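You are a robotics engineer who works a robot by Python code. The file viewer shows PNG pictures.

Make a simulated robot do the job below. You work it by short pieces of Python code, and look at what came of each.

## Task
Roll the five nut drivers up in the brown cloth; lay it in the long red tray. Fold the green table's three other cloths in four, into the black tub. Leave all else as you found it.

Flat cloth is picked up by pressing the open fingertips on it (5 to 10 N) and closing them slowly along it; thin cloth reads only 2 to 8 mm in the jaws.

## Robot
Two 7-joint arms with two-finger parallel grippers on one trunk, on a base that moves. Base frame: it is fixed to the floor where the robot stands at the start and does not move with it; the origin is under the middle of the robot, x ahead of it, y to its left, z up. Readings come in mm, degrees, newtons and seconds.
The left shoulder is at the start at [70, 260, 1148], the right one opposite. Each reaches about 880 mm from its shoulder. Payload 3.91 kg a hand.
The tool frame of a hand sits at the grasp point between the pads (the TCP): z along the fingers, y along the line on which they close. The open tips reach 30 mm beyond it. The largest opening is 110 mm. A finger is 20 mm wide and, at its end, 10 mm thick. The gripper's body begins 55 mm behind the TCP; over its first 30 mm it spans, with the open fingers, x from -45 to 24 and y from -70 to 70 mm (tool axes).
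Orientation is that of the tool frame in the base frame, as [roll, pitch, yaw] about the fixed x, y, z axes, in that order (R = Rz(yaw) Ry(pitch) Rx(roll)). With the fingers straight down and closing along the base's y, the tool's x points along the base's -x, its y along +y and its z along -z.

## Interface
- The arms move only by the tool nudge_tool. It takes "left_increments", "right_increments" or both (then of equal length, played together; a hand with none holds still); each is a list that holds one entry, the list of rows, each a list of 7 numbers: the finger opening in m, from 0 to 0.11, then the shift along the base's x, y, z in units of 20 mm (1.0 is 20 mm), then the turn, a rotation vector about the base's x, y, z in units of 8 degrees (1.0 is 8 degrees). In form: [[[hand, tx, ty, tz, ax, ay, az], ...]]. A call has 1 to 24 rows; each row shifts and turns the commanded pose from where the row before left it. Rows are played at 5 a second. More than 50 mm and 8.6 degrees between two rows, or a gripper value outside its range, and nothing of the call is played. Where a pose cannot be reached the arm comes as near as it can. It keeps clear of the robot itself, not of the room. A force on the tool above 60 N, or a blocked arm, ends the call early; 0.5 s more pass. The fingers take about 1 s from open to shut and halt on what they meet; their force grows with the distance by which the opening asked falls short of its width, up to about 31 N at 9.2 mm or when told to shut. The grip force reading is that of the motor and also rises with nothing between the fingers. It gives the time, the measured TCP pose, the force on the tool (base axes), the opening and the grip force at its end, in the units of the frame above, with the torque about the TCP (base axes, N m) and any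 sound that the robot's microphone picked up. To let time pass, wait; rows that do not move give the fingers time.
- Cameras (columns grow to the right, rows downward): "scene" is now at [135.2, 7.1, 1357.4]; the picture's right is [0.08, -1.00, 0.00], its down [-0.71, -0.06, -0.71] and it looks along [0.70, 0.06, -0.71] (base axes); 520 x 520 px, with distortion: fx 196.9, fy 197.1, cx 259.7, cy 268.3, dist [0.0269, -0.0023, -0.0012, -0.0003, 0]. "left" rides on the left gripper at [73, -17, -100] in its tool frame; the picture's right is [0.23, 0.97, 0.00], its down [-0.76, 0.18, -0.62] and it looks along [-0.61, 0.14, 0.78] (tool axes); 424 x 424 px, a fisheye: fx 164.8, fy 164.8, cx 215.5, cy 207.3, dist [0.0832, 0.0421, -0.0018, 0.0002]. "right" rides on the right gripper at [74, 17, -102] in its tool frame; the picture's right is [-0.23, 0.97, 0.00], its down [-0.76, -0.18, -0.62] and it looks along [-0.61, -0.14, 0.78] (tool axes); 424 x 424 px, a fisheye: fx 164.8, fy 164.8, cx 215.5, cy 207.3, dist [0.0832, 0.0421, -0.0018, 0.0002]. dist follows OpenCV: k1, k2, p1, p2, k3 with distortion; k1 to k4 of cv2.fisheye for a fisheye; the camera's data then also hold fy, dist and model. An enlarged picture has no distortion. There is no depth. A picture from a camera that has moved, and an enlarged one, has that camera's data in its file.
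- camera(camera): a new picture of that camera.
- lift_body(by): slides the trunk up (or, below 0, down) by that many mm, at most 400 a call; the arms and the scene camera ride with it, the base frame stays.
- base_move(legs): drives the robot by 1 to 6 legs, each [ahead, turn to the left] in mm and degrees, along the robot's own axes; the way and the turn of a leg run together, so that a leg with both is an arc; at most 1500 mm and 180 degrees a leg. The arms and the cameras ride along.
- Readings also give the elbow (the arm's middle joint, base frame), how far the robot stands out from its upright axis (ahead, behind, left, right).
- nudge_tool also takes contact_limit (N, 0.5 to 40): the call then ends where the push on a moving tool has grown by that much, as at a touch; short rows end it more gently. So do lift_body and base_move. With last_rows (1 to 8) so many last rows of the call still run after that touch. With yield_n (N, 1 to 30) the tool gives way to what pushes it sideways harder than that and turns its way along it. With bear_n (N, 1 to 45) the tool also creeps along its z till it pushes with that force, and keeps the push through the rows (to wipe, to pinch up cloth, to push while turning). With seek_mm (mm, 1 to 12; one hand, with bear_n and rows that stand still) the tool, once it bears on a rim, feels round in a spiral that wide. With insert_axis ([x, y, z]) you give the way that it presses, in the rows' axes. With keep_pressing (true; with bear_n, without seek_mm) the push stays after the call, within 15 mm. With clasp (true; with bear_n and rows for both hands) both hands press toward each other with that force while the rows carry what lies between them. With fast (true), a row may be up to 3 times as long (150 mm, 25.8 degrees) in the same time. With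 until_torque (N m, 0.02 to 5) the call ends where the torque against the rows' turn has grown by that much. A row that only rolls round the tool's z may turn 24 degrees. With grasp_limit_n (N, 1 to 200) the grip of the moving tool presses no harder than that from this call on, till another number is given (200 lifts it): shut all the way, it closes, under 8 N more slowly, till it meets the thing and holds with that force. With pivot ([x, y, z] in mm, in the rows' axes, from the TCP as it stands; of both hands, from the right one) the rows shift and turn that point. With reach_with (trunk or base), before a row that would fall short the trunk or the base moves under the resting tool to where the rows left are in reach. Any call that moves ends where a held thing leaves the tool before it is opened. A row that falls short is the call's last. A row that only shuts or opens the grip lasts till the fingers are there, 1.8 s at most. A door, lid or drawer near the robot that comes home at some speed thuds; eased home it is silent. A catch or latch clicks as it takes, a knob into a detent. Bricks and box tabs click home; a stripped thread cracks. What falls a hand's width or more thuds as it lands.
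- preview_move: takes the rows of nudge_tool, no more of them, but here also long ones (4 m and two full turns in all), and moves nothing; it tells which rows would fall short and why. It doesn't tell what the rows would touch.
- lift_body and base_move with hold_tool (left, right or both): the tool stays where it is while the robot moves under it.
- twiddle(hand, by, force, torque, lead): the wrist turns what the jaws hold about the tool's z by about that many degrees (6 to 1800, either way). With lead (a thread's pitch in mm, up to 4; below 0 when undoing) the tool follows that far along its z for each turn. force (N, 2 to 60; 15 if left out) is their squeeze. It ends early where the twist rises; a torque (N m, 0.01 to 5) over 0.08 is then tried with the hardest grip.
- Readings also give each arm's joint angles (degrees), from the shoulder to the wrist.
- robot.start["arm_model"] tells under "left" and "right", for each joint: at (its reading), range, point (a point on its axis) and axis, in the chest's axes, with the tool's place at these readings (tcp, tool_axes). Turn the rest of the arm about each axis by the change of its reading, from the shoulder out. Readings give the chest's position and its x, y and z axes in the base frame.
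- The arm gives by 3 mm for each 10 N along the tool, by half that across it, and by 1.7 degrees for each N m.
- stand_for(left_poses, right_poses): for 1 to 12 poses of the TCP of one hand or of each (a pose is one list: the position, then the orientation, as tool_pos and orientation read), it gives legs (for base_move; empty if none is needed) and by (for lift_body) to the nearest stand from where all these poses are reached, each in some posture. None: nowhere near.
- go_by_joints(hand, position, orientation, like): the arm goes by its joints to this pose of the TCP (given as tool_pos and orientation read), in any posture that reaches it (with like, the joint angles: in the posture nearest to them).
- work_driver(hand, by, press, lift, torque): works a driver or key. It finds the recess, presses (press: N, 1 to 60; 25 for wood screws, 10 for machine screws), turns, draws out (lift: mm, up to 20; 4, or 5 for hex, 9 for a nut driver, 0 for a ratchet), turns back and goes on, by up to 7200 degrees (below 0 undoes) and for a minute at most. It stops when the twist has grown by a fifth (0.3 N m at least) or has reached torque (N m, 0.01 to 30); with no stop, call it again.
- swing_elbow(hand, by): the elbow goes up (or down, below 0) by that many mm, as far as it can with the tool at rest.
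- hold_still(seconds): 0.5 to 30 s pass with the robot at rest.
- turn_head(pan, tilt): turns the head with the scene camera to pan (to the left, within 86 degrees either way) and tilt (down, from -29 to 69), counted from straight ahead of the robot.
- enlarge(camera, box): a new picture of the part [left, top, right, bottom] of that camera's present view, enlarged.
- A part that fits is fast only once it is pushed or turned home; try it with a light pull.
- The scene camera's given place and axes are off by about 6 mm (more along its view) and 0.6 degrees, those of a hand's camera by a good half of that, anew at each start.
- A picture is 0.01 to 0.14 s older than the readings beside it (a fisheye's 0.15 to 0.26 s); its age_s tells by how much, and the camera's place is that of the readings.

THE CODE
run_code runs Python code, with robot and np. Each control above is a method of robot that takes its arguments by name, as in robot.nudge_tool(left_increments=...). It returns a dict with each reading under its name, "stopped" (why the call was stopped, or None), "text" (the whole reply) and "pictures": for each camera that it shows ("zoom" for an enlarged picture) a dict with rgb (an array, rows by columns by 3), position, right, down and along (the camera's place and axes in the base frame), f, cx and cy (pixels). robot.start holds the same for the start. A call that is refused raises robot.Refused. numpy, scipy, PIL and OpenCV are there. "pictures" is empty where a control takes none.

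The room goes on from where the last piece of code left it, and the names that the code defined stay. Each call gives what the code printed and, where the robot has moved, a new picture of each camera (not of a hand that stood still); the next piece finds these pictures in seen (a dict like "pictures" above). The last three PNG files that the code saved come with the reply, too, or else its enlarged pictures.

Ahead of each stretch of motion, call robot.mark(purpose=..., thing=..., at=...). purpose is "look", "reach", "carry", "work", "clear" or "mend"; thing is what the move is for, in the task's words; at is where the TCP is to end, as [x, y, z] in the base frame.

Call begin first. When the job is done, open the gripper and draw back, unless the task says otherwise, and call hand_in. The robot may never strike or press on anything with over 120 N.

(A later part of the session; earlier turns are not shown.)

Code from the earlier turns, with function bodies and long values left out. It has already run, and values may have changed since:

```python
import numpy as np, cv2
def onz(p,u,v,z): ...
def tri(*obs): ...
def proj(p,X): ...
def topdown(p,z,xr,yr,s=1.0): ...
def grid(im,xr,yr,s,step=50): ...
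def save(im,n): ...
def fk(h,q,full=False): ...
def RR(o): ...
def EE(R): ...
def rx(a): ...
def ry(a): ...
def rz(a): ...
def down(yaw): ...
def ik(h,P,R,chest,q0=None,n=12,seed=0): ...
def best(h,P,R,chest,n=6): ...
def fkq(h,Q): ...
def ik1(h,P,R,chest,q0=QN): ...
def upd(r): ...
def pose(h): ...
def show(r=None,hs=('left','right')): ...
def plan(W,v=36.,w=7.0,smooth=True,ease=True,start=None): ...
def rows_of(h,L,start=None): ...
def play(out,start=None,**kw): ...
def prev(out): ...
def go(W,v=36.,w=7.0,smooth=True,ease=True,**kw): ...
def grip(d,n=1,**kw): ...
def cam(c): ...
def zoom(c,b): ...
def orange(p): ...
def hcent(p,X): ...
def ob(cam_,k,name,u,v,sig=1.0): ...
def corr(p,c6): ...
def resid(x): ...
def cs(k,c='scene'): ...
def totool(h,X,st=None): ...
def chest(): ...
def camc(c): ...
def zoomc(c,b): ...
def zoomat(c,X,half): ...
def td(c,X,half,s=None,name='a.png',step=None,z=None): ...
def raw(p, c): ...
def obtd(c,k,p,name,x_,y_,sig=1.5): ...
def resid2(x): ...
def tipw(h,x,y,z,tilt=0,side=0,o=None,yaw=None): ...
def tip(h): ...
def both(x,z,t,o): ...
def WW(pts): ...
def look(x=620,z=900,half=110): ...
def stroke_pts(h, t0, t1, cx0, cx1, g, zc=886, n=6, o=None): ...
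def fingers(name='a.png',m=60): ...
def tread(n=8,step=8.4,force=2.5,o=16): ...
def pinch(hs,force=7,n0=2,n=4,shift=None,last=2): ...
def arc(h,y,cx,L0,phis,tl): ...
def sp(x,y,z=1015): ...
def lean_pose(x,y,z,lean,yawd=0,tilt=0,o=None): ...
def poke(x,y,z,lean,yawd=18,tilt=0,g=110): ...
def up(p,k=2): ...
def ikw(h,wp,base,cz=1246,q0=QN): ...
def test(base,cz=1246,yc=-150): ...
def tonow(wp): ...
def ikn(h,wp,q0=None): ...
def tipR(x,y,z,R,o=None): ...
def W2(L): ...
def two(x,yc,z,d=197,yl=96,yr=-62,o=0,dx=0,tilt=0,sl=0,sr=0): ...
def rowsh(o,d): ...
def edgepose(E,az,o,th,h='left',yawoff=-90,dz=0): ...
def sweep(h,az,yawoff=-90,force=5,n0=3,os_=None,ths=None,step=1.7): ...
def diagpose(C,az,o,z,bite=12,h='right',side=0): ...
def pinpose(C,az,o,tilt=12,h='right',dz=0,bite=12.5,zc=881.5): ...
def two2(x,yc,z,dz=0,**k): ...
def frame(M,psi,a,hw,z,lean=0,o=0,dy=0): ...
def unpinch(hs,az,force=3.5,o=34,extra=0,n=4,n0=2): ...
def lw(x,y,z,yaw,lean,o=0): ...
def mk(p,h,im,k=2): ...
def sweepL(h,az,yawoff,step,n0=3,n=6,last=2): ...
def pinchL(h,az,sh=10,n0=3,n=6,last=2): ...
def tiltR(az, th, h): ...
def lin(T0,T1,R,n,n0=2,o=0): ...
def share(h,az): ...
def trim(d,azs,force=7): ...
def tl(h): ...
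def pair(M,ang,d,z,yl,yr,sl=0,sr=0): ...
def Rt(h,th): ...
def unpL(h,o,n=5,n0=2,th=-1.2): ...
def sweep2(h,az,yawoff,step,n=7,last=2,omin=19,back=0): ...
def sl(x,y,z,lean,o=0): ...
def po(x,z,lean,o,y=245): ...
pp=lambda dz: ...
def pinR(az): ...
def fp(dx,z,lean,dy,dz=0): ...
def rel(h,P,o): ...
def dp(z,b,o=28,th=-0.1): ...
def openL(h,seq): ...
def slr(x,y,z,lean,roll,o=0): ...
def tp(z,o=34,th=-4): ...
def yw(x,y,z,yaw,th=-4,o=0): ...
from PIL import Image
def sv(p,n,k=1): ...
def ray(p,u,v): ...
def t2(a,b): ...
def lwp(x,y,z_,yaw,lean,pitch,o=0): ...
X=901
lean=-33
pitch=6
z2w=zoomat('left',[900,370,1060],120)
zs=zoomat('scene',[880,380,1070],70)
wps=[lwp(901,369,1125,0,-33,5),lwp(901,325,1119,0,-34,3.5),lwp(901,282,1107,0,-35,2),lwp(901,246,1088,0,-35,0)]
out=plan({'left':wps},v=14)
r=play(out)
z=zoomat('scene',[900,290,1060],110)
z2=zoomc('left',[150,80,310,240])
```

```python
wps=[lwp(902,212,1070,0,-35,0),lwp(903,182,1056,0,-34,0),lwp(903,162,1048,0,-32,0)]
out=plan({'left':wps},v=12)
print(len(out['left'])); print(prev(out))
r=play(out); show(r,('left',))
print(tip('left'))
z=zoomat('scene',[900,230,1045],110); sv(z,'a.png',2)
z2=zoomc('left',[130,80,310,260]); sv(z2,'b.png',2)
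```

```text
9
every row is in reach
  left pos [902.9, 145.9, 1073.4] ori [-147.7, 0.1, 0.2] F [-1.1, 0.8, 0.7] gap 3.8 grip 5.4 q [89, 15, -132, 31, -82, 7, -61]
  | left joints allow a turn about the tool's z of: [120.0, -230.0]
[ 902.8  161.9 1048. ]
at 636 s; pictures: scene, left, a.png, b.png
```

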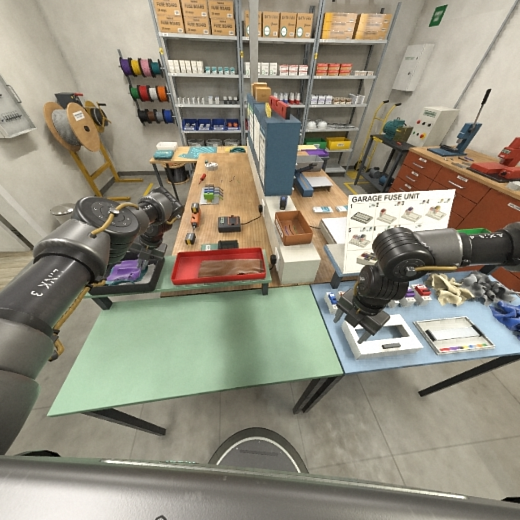

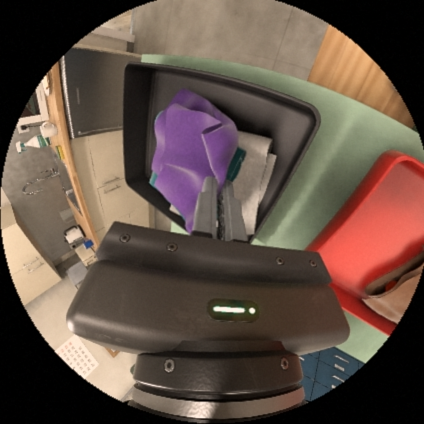

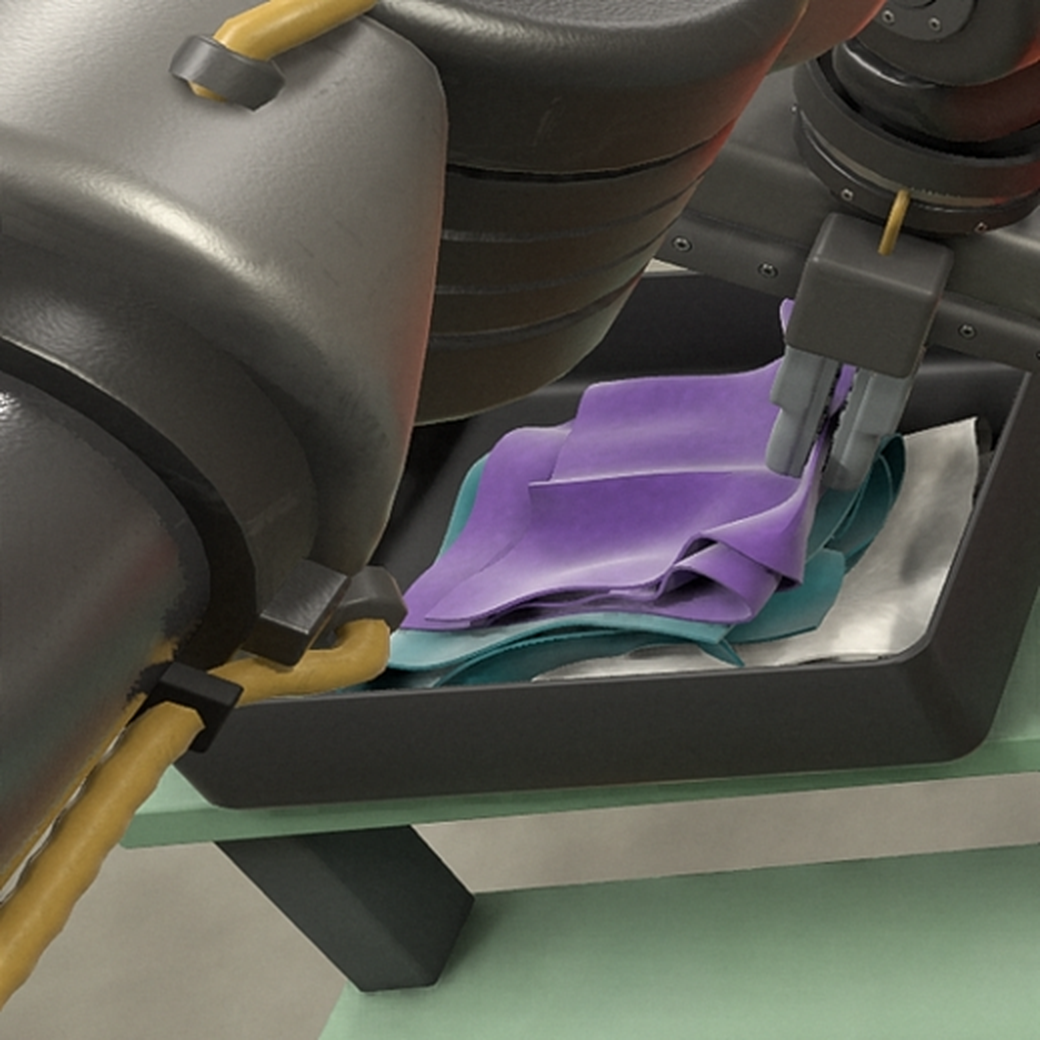

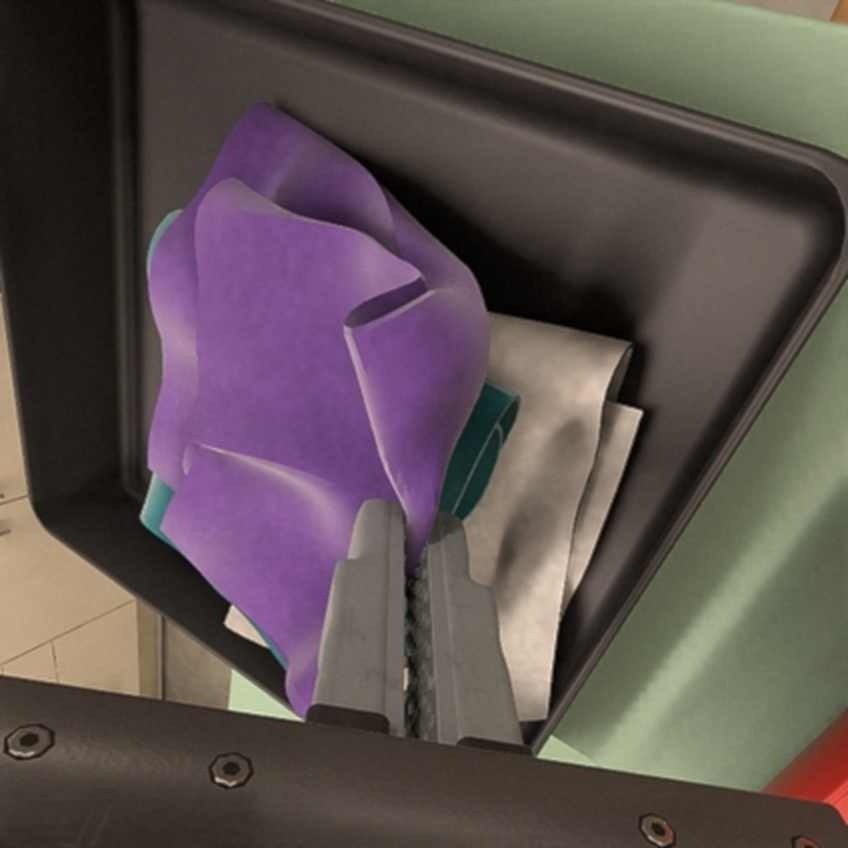

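```python
for n,(a,b) in {'topnear':((422,618),(160,528)),'ridge':((530,485),(200,445)),'topfar':((585,387),(230,180)),'lownear':((400,626),(150,468)),'spinefar':((785,303),(347,327)),'tealNR':((900,437),(519,395)),'whiteFR':((976,418),(633,343)),'tealFL':((480,462),(165,220))}.items():
    print(n,t2(ray(z,a[0]/2,a[1]/2),ray(z2,b[0]/2,b[1]/2)))
def onp(p,u,v,zz):
    o,d=ray(p,u/2,v/2); return (o+d*(zz-o[2])/d[2]).round(0)
print('lowfar',onp(z2,265,103,1015),onp(z2,265,103,1030))
print('lownear',onp(z2,150,468,1038))
print('spine near',onp(z,800,583,1048),onp(z,745,622,1040))
td('left',[900,215,1040],115,name='a.png',step=20)
zs=zoomat('scene',[860,200,1045],60); sv(zs,'b.png',2)
```

```text
topnear (array([ 853.,  258., 1042.]), 3.8)
ridge (array([ 897.,  237., 1049.]), 9.6)
topfar (array([ 962.,  252., 1029.]), 11.4)
lownear (array([ 864.,  276., 1029.]), 1.1)
spinefar (array([ 952.,  175., 1069.]), 2.8)
tealNR (array([ 939.,  155., 1021.]), 4.2)
whiteFR (array([ 956.,  137., 1012.]), 6.9)
tealFL (array([ 944.,  285., 1018.]), 6.5)
lowfar [ 979.  247. 1015.] [ 980.  233. 1030.]
lownear [ 872.  264. 1038.]
spine near [ 850.  152. 1048.] [ 844.  169. 1040.]
at 636 s; pictures: a.png, b.png
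```

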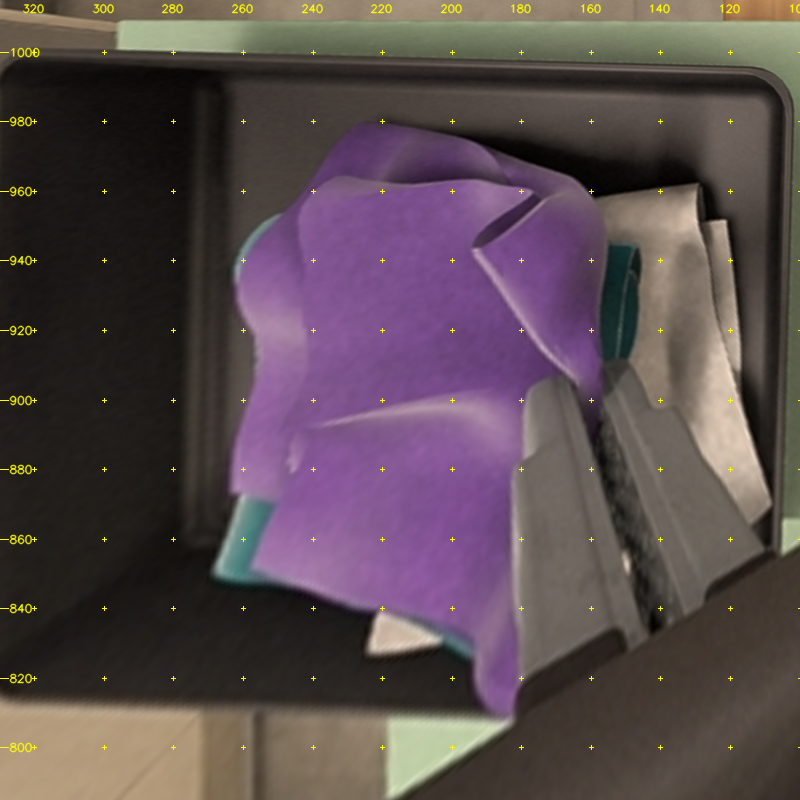

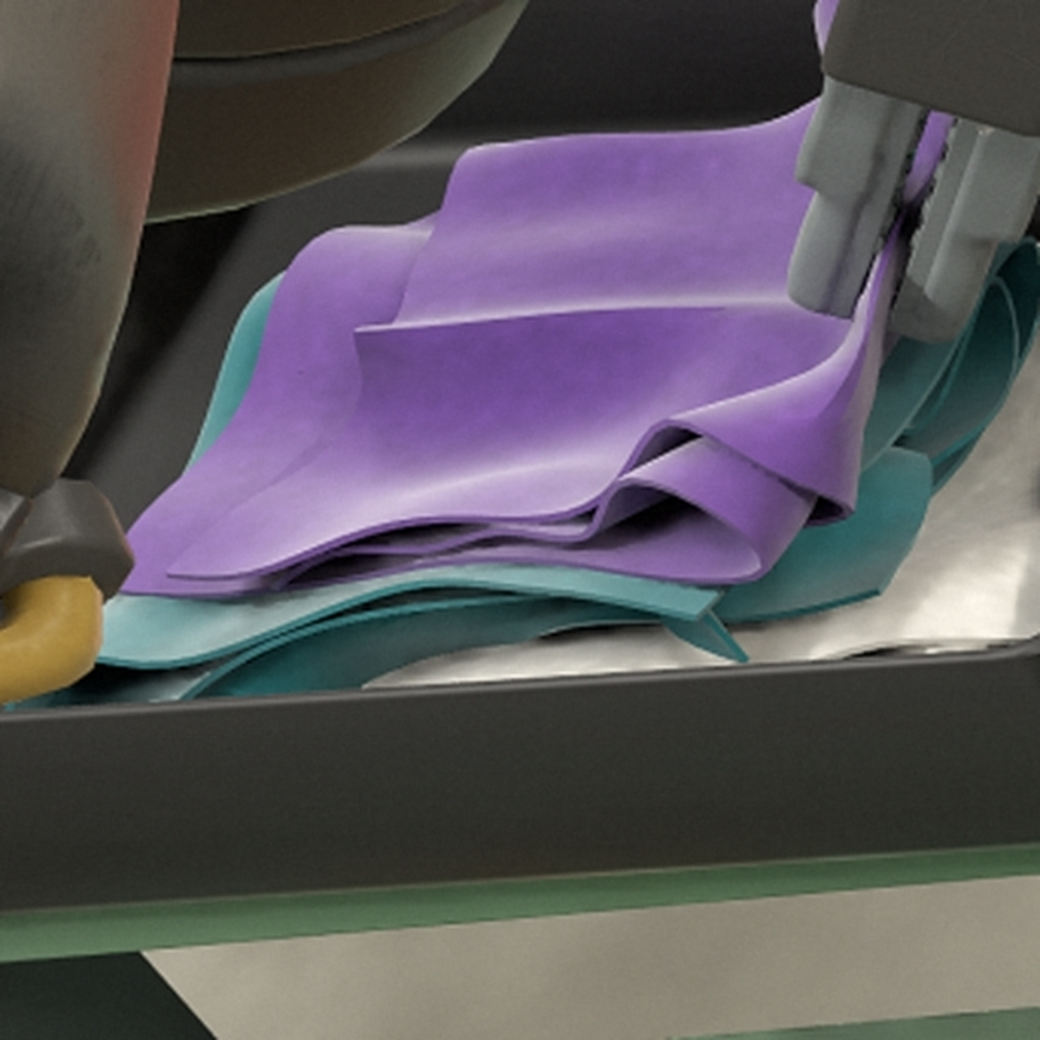

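```python
z0=zoomat('scene',[900,290,1060],110); sv(z0,'c.png',2)
out=plan({'left':[lwp(903,158,1041,0,-33,0)]},v=5)
print(len(out['left']))
r=play(out,contact_limit=3); show(r,('left',)); print(tip('left'))
T=tip('left')
robot.mark(purpose='clear',thing='purple cloth',at=[903,112,1135])
r=grip({'left':20},n=2); show(r,('left',))
out=plan({'left':[lwp(903,T[1]-12,T[2]+15,0,-33,0,20),lwp(903,T[1]-24,T[2]+36,0,-32,0,20),lwp(903,T[1]-28,T[2]+68,0,-27,0,20)]},v=12)
r=play(out); show(r,('left',)); print(tip('left'))
z=zoomat('scene',[900,210,1045],100); sv(z,'a.png',2)
td('left',[900,215,1040],115,name='b.png',step=20)
```

```text
3
  left pos [903.6, 141.7, 1066.8] ori [-147.1, 0.0, 0.2] F [-0.7, 0.5, 0.9] gap 3.8 grip 5.7 q [88, 13, -133, 28, -82, 8, -61]
  | left joints allow a turn about the tool's z of: [120.0, -230.0]
[ 903.5  158.  1041.6]
  left pos [903.6, 142.0, 1066.4] ori [-147.2, -0.5, 0.2] F [-0.7, 0.2, 0.4] gap 19.7 grip 0.0 q [88, 14, -132, 30, -82, 7, -60]
  | left joints allow a turn about the tool's z of: [120.0, -230.0]
  left pos [902.8, 115.5, 1136.5] ori [-152.6, 0.3, -0.4] F [-0.6, 0.1, 0.4] gap 19.7 grip 0.1 q [99, 16, -134, 41, -84, 14, -58]
  | left joints allow a turn about the tool's z of: [120.0, -230.0]
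[ 902.8  129.3 1109.9]
at 640 s; pictures: scene, left, c.png, a.png, b.png
```

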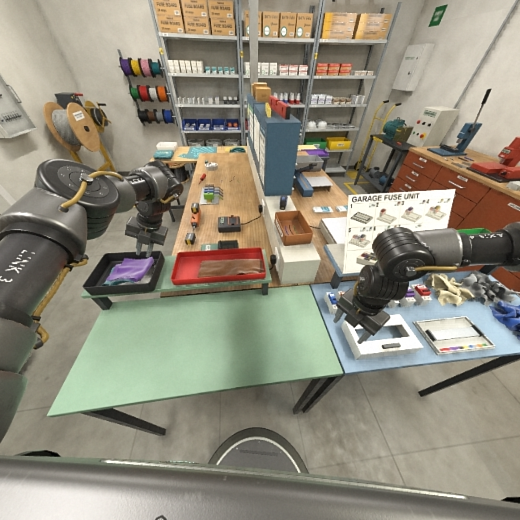

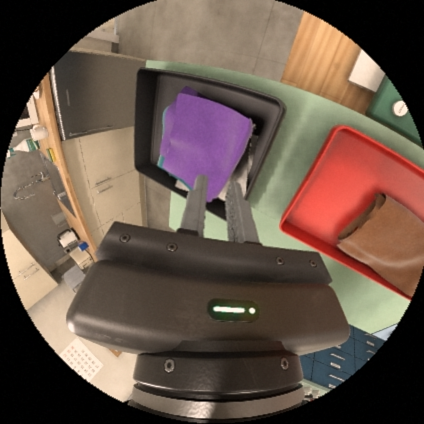

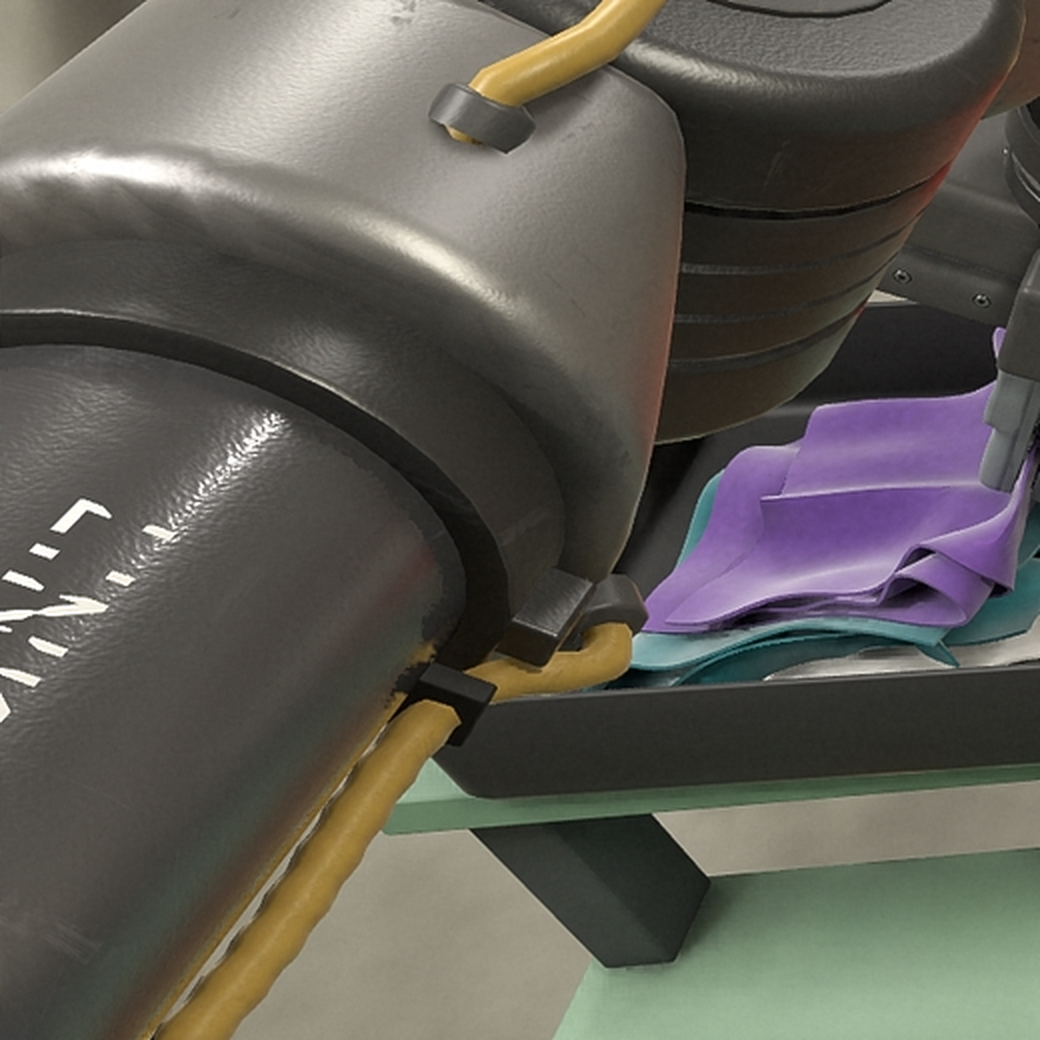

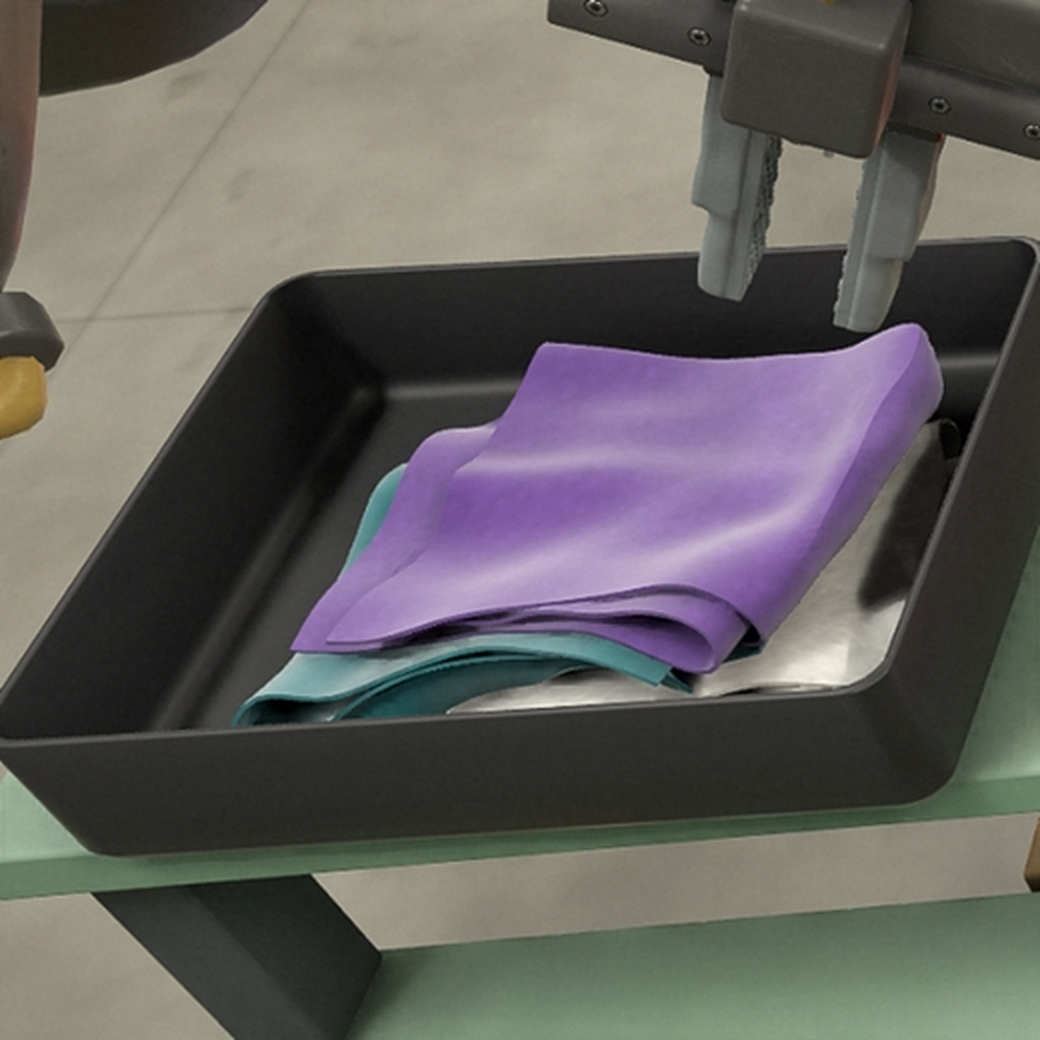

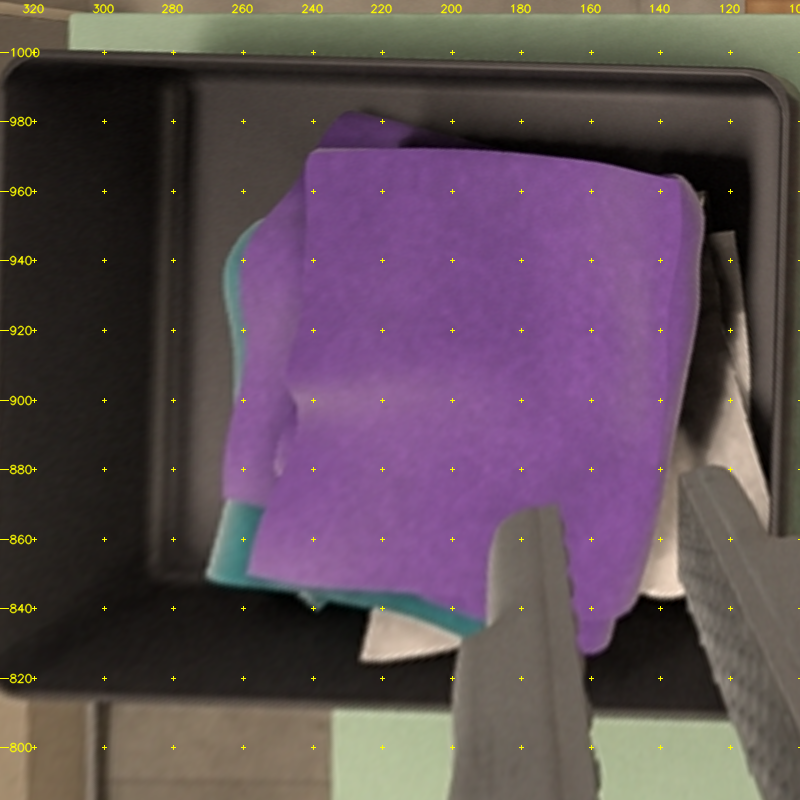

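```python
za=zoomat('scene',[850,210,1035],75); sv(za,'a.png',2)
zb=zoomc('left',[135,60,290,215]); sv(zb,'b.png',2)
zc=zoomat('scene',[900,-95,1025],150); sv(zc,'c.png',2)
```

```text
at 640 s; pictures: a.png, b.png, c.png
```

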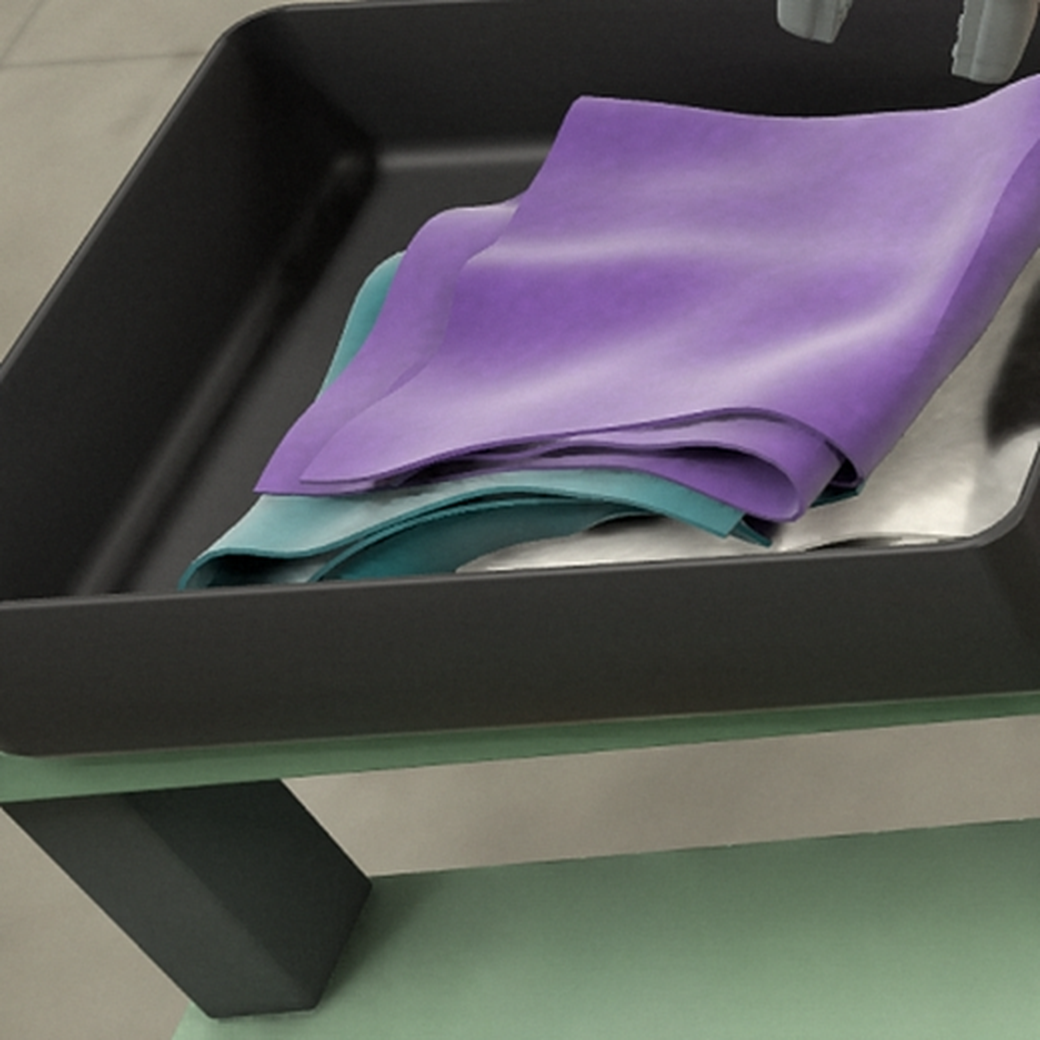

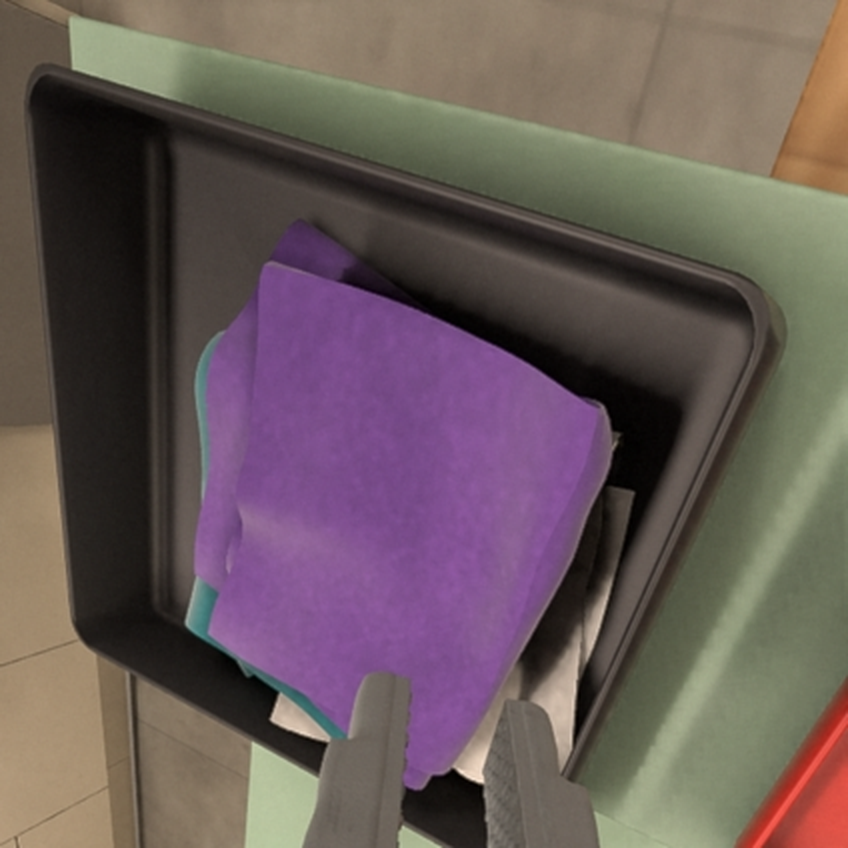

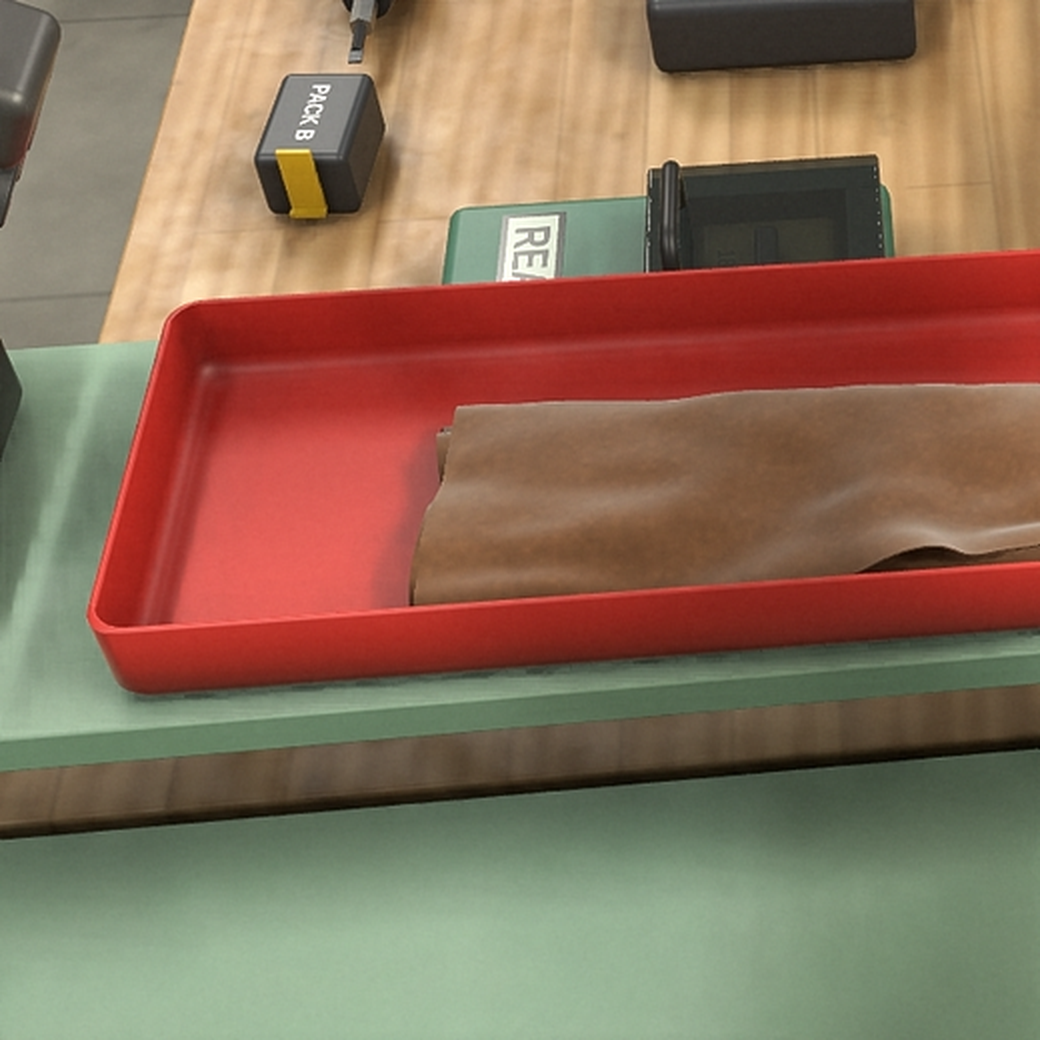

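```python
wps=[lw(850,125,1140,0,-20,40),lw(740,135,1150,0,-8,65),lw(620,150,1140,0,0,70)]
out=plan({'left':wps},v=34)
print(len(out['left'])); print(prev(out))
robot.mark(purpose='clear',thing='black tub with the folded cloths',at=[620,150,1170])
r=play(out); show(r)
robot.hold_still(seconds=1.0)
ps=camc('scene'); sv(ps,'a.png',2)
p0=robot.start['pictures']['scene']; sv(p0,'b.png',2)
zl=zoomat('left',[900,200,1035],130); sv(zl,'c.png',2)
```

```text
10
every row is in reach
  left pos [619.7, 149.9, 1169.9] ori [-180.0, -0.1, 0.3] F [-0.8, 0.3, 0.6] gap 70.8 grip 0.0 q [129, 67, -127, 133, -79, 9, -16]
  right pos [559.5, -511.4, 1077.3] ori [179.9, -0.1, -59.7] F [0.2, 0.3, 0.1] gap 70.8 grip 0.1 q [99, 35, -112, 122, -71, -2, 44]
  | left joints allow a turn about the tool's z of: [150.0, -180.0]
at 643 s; pictures: scene, left, a.png, b.png, c.png
```

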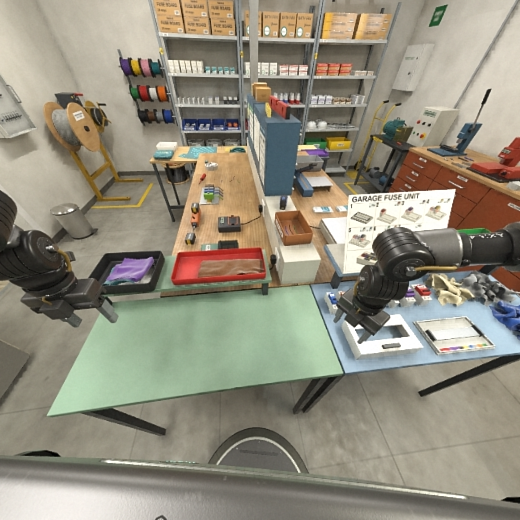

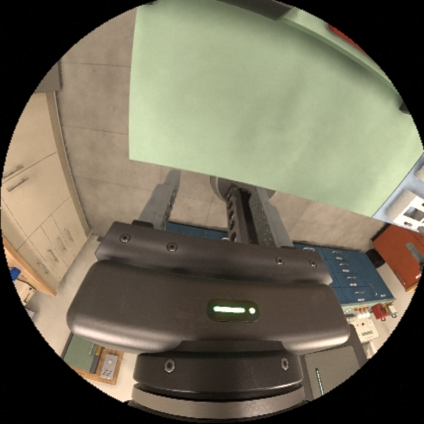

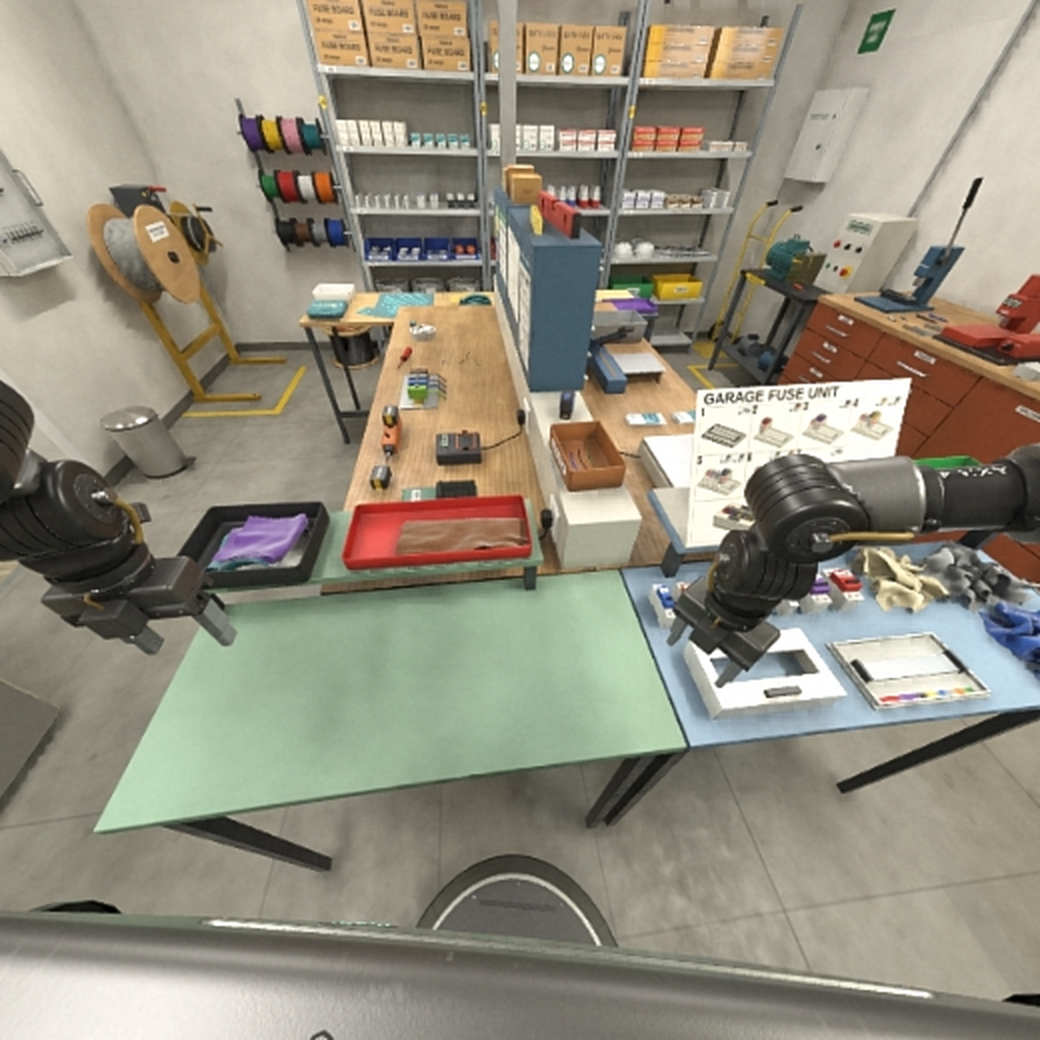

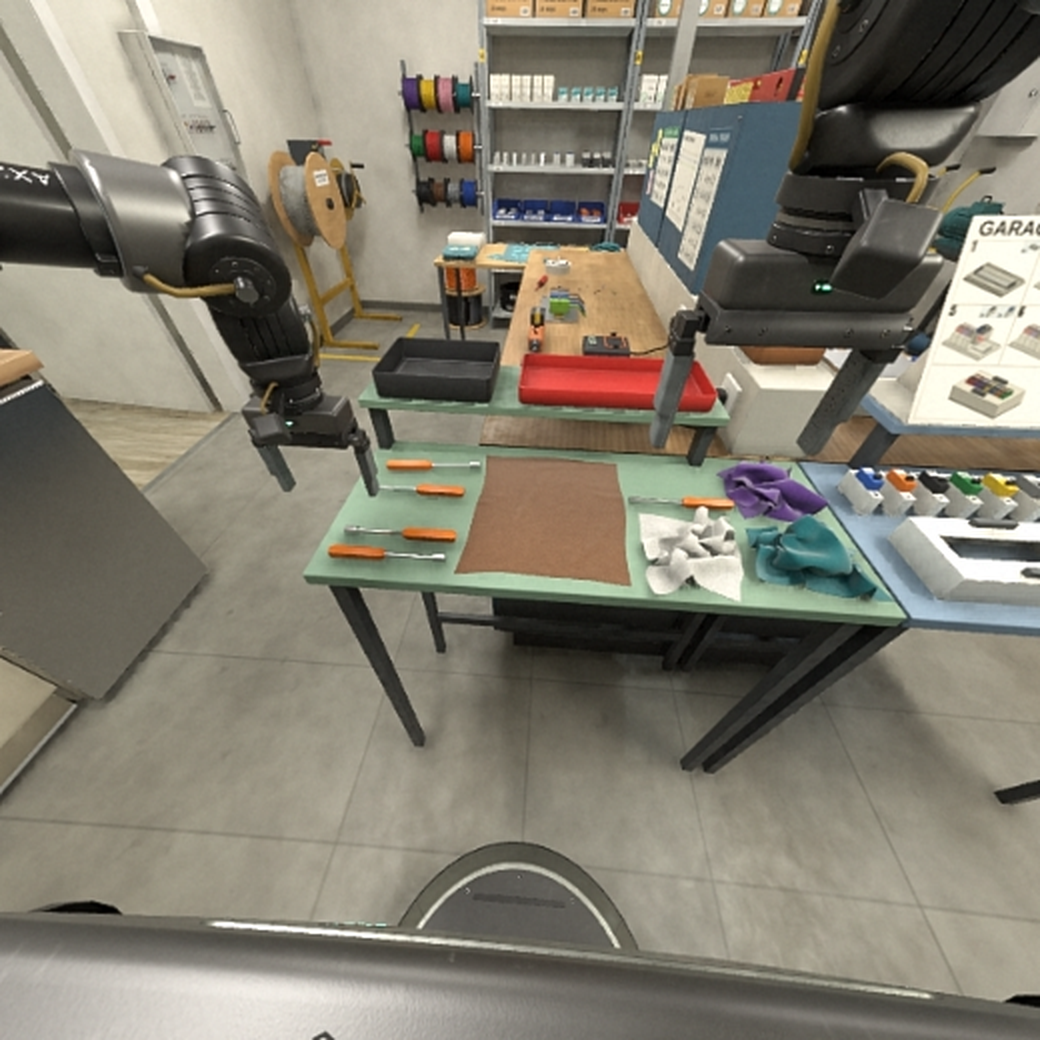

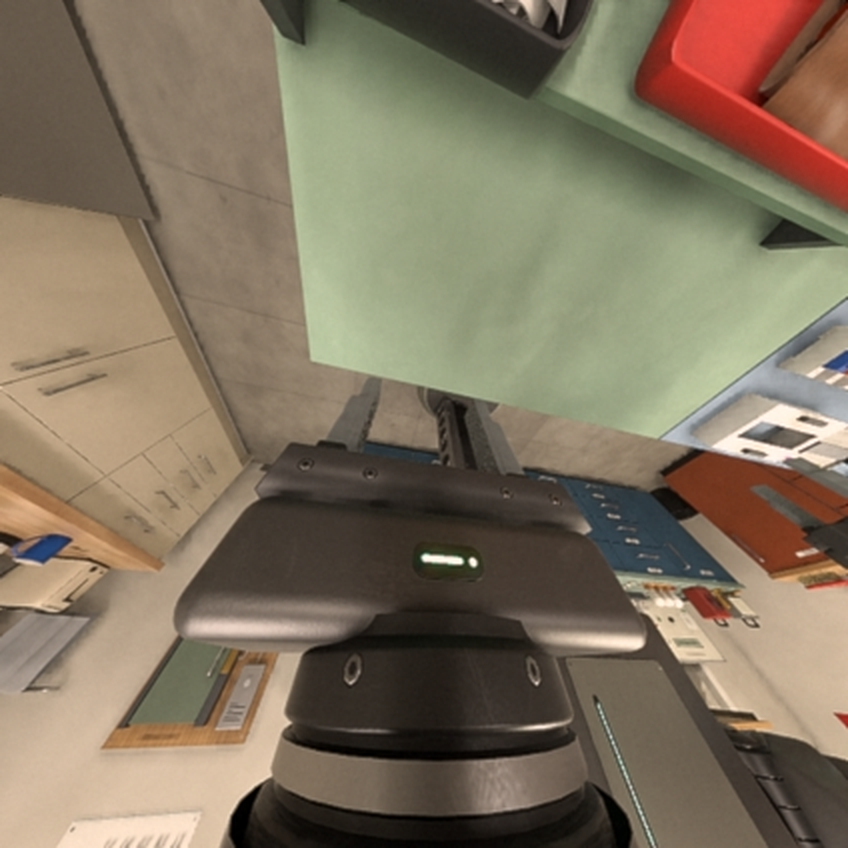

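```python
import cv2
def onraw(p,u,v,zz):
    K=np.array([[p['f'],0,p['cx']],[0,p.get('fy',p['f']),p['cy']],[0,0,1]],float)
    n=cv2.undistortPoints(np.array([[[u,v]]],float),K,np.array(p['dist'],float))[0,0]
    d=np.array(p['along'])+n[0]*np.array(p['right'])+n[1]*np.array(p['down']); o=np.array(p['position'],float)
    return (o+d*(zz-o[2])/d[2]).round(0)
try:
    for n,a,b,zz in [('tub far right',(499,342),(326,503),1052),('tub near right',(492,379),(304,566),1052),('tub far left',(397,338),(213,506),1052),('tray near left',(520,388),(344,558),1042),('tray near right',(716,396),(531,541),1042)]:
        print(n,onraw(p0,a[0]/2,a[1]/2,zz),onraw(ps,b[0]/2,b[1]/2,zz))
except Exception as e: print(e)
za=zoomat('scene',[900,210,1035],115); sv(za,'a.png',2)
zc=zoomat('scene',[900,-170,1025],200); sv(zc,'b.png',2)
```

```text
tub far right [1012.  123. 1052.] [ 982.   97. 1052.]
tub near right [ 832.  114. 1052.] [ 812.   99. 1052.]
tub far left [1014.  343. 1052.] [ 997.  315. 1052.]
tray near left [ 822.   63. 1042.] [ 833.   38. 1042.]
tray near right [ 815. -277. 1042.] [ 836. -308. 1042.]
at 643 s; pictures: a.png, b.png
```

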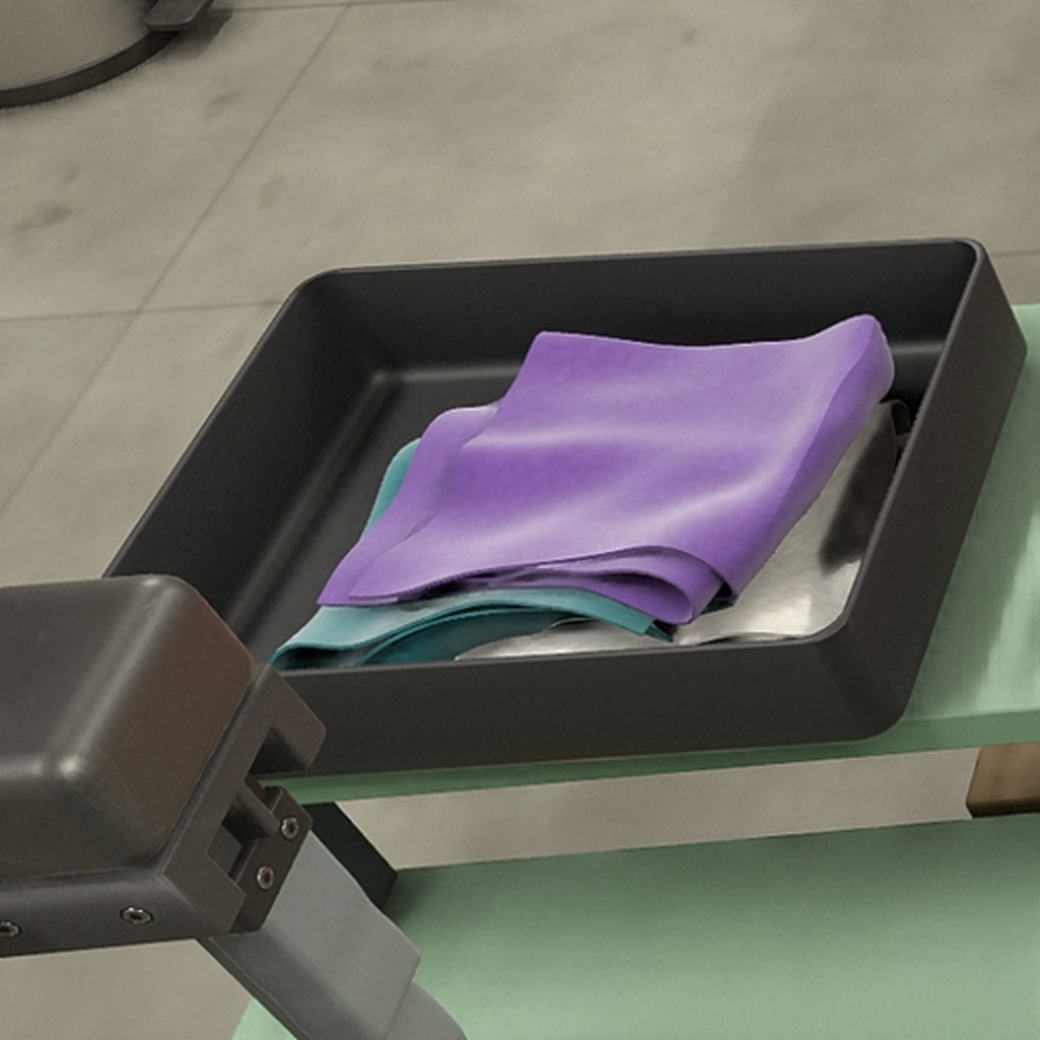

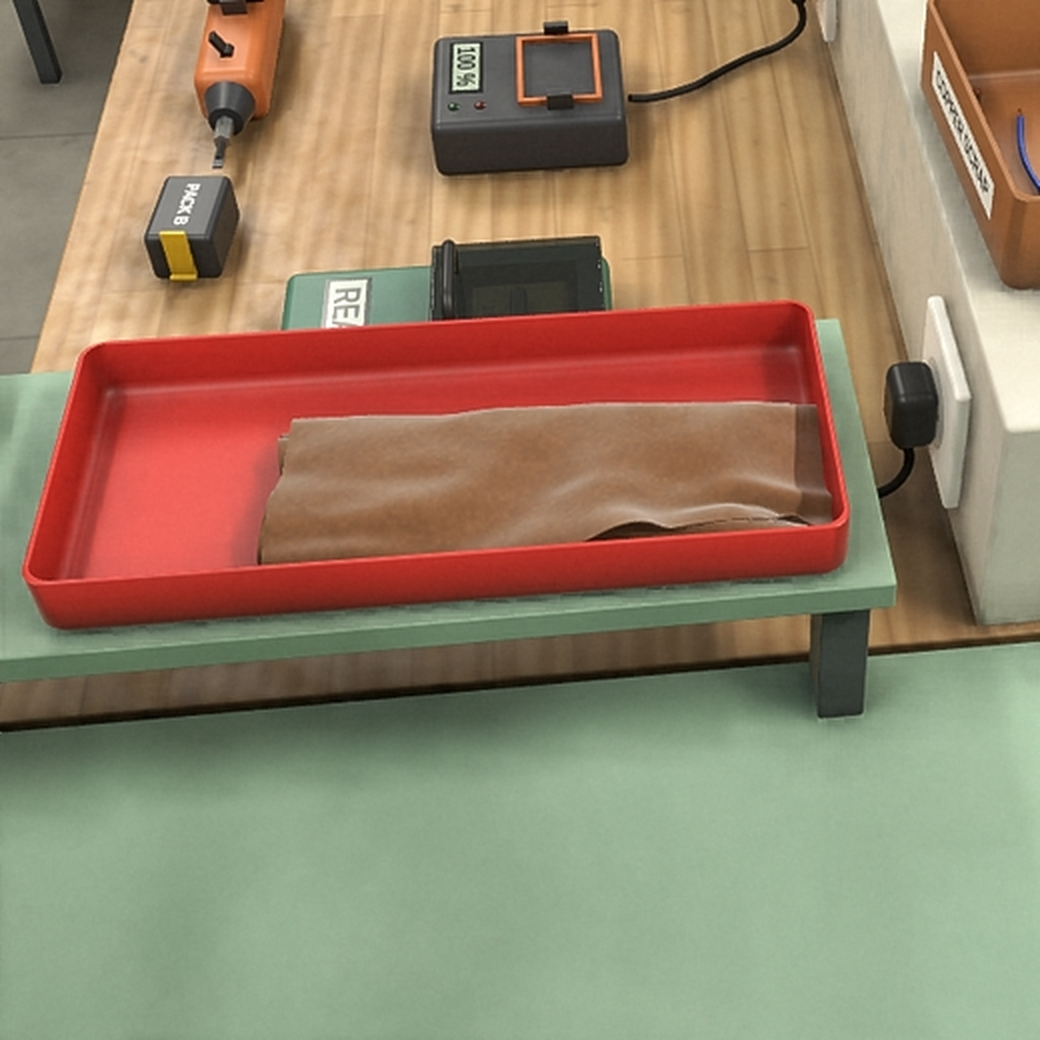

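```python
def rect(p,zz,name,x0=790,x1=1050,y0=-350,y1=380,s=1.4):
    xs=np.arange(x1,x0,-1/s); ys=np.arange(y1,y0,-1/s)
    Y,Xg=np.meshgrid(ys,xs); P=np.stack([Xg,Y,np.full_like(Xg,zz)],-1).reshape(-1,3)-np.array(p['position'],float)
    C=np.stack([P@np.array(p['right']),P@np.array(p['down']),P@np.array(p['along'])],-1)
    K=np.array([[p['f'],0,p['cx']],[0,p.get('fy',p['f']),p['cy']],[0,0,1]],float)
    uv=cv2.projectPoints(C,np.zeros(3),np.zeros(3),K,np.array(p['dist'],float))[0].reshape(len(xs),len(ys),2).astype(np.float32)
    im=cv2.remap(np.asarray(p['rgb']).astype(np.uint8),uv[...,0],uv[...,1],cv2.INTER_CUBIC)
    for yy in range(-350,381,50):
        c=int((y1-yy)*s); cv2.line(im,(c,0),(c,8),(255,255,0),1); cv2.putText(im,str(yy),(c-12,20),0,0.35,(255,255,0),1)
        for xx in range(800,1051,50): cv2.circle(im,(c,int((x1-xx)*s)),1,(255,255,0),-1)
    return im
Image.fromarray(np.vstack([rect(p0,999,''),rect(ps,999,'')])).save('a.png')
Image.fromarray(np.vstack([rect(p0,1050,''),rect(ps,1050,'')])).save('b.png')
```

```text
at 643 s; pictures: a.png, b.png
```

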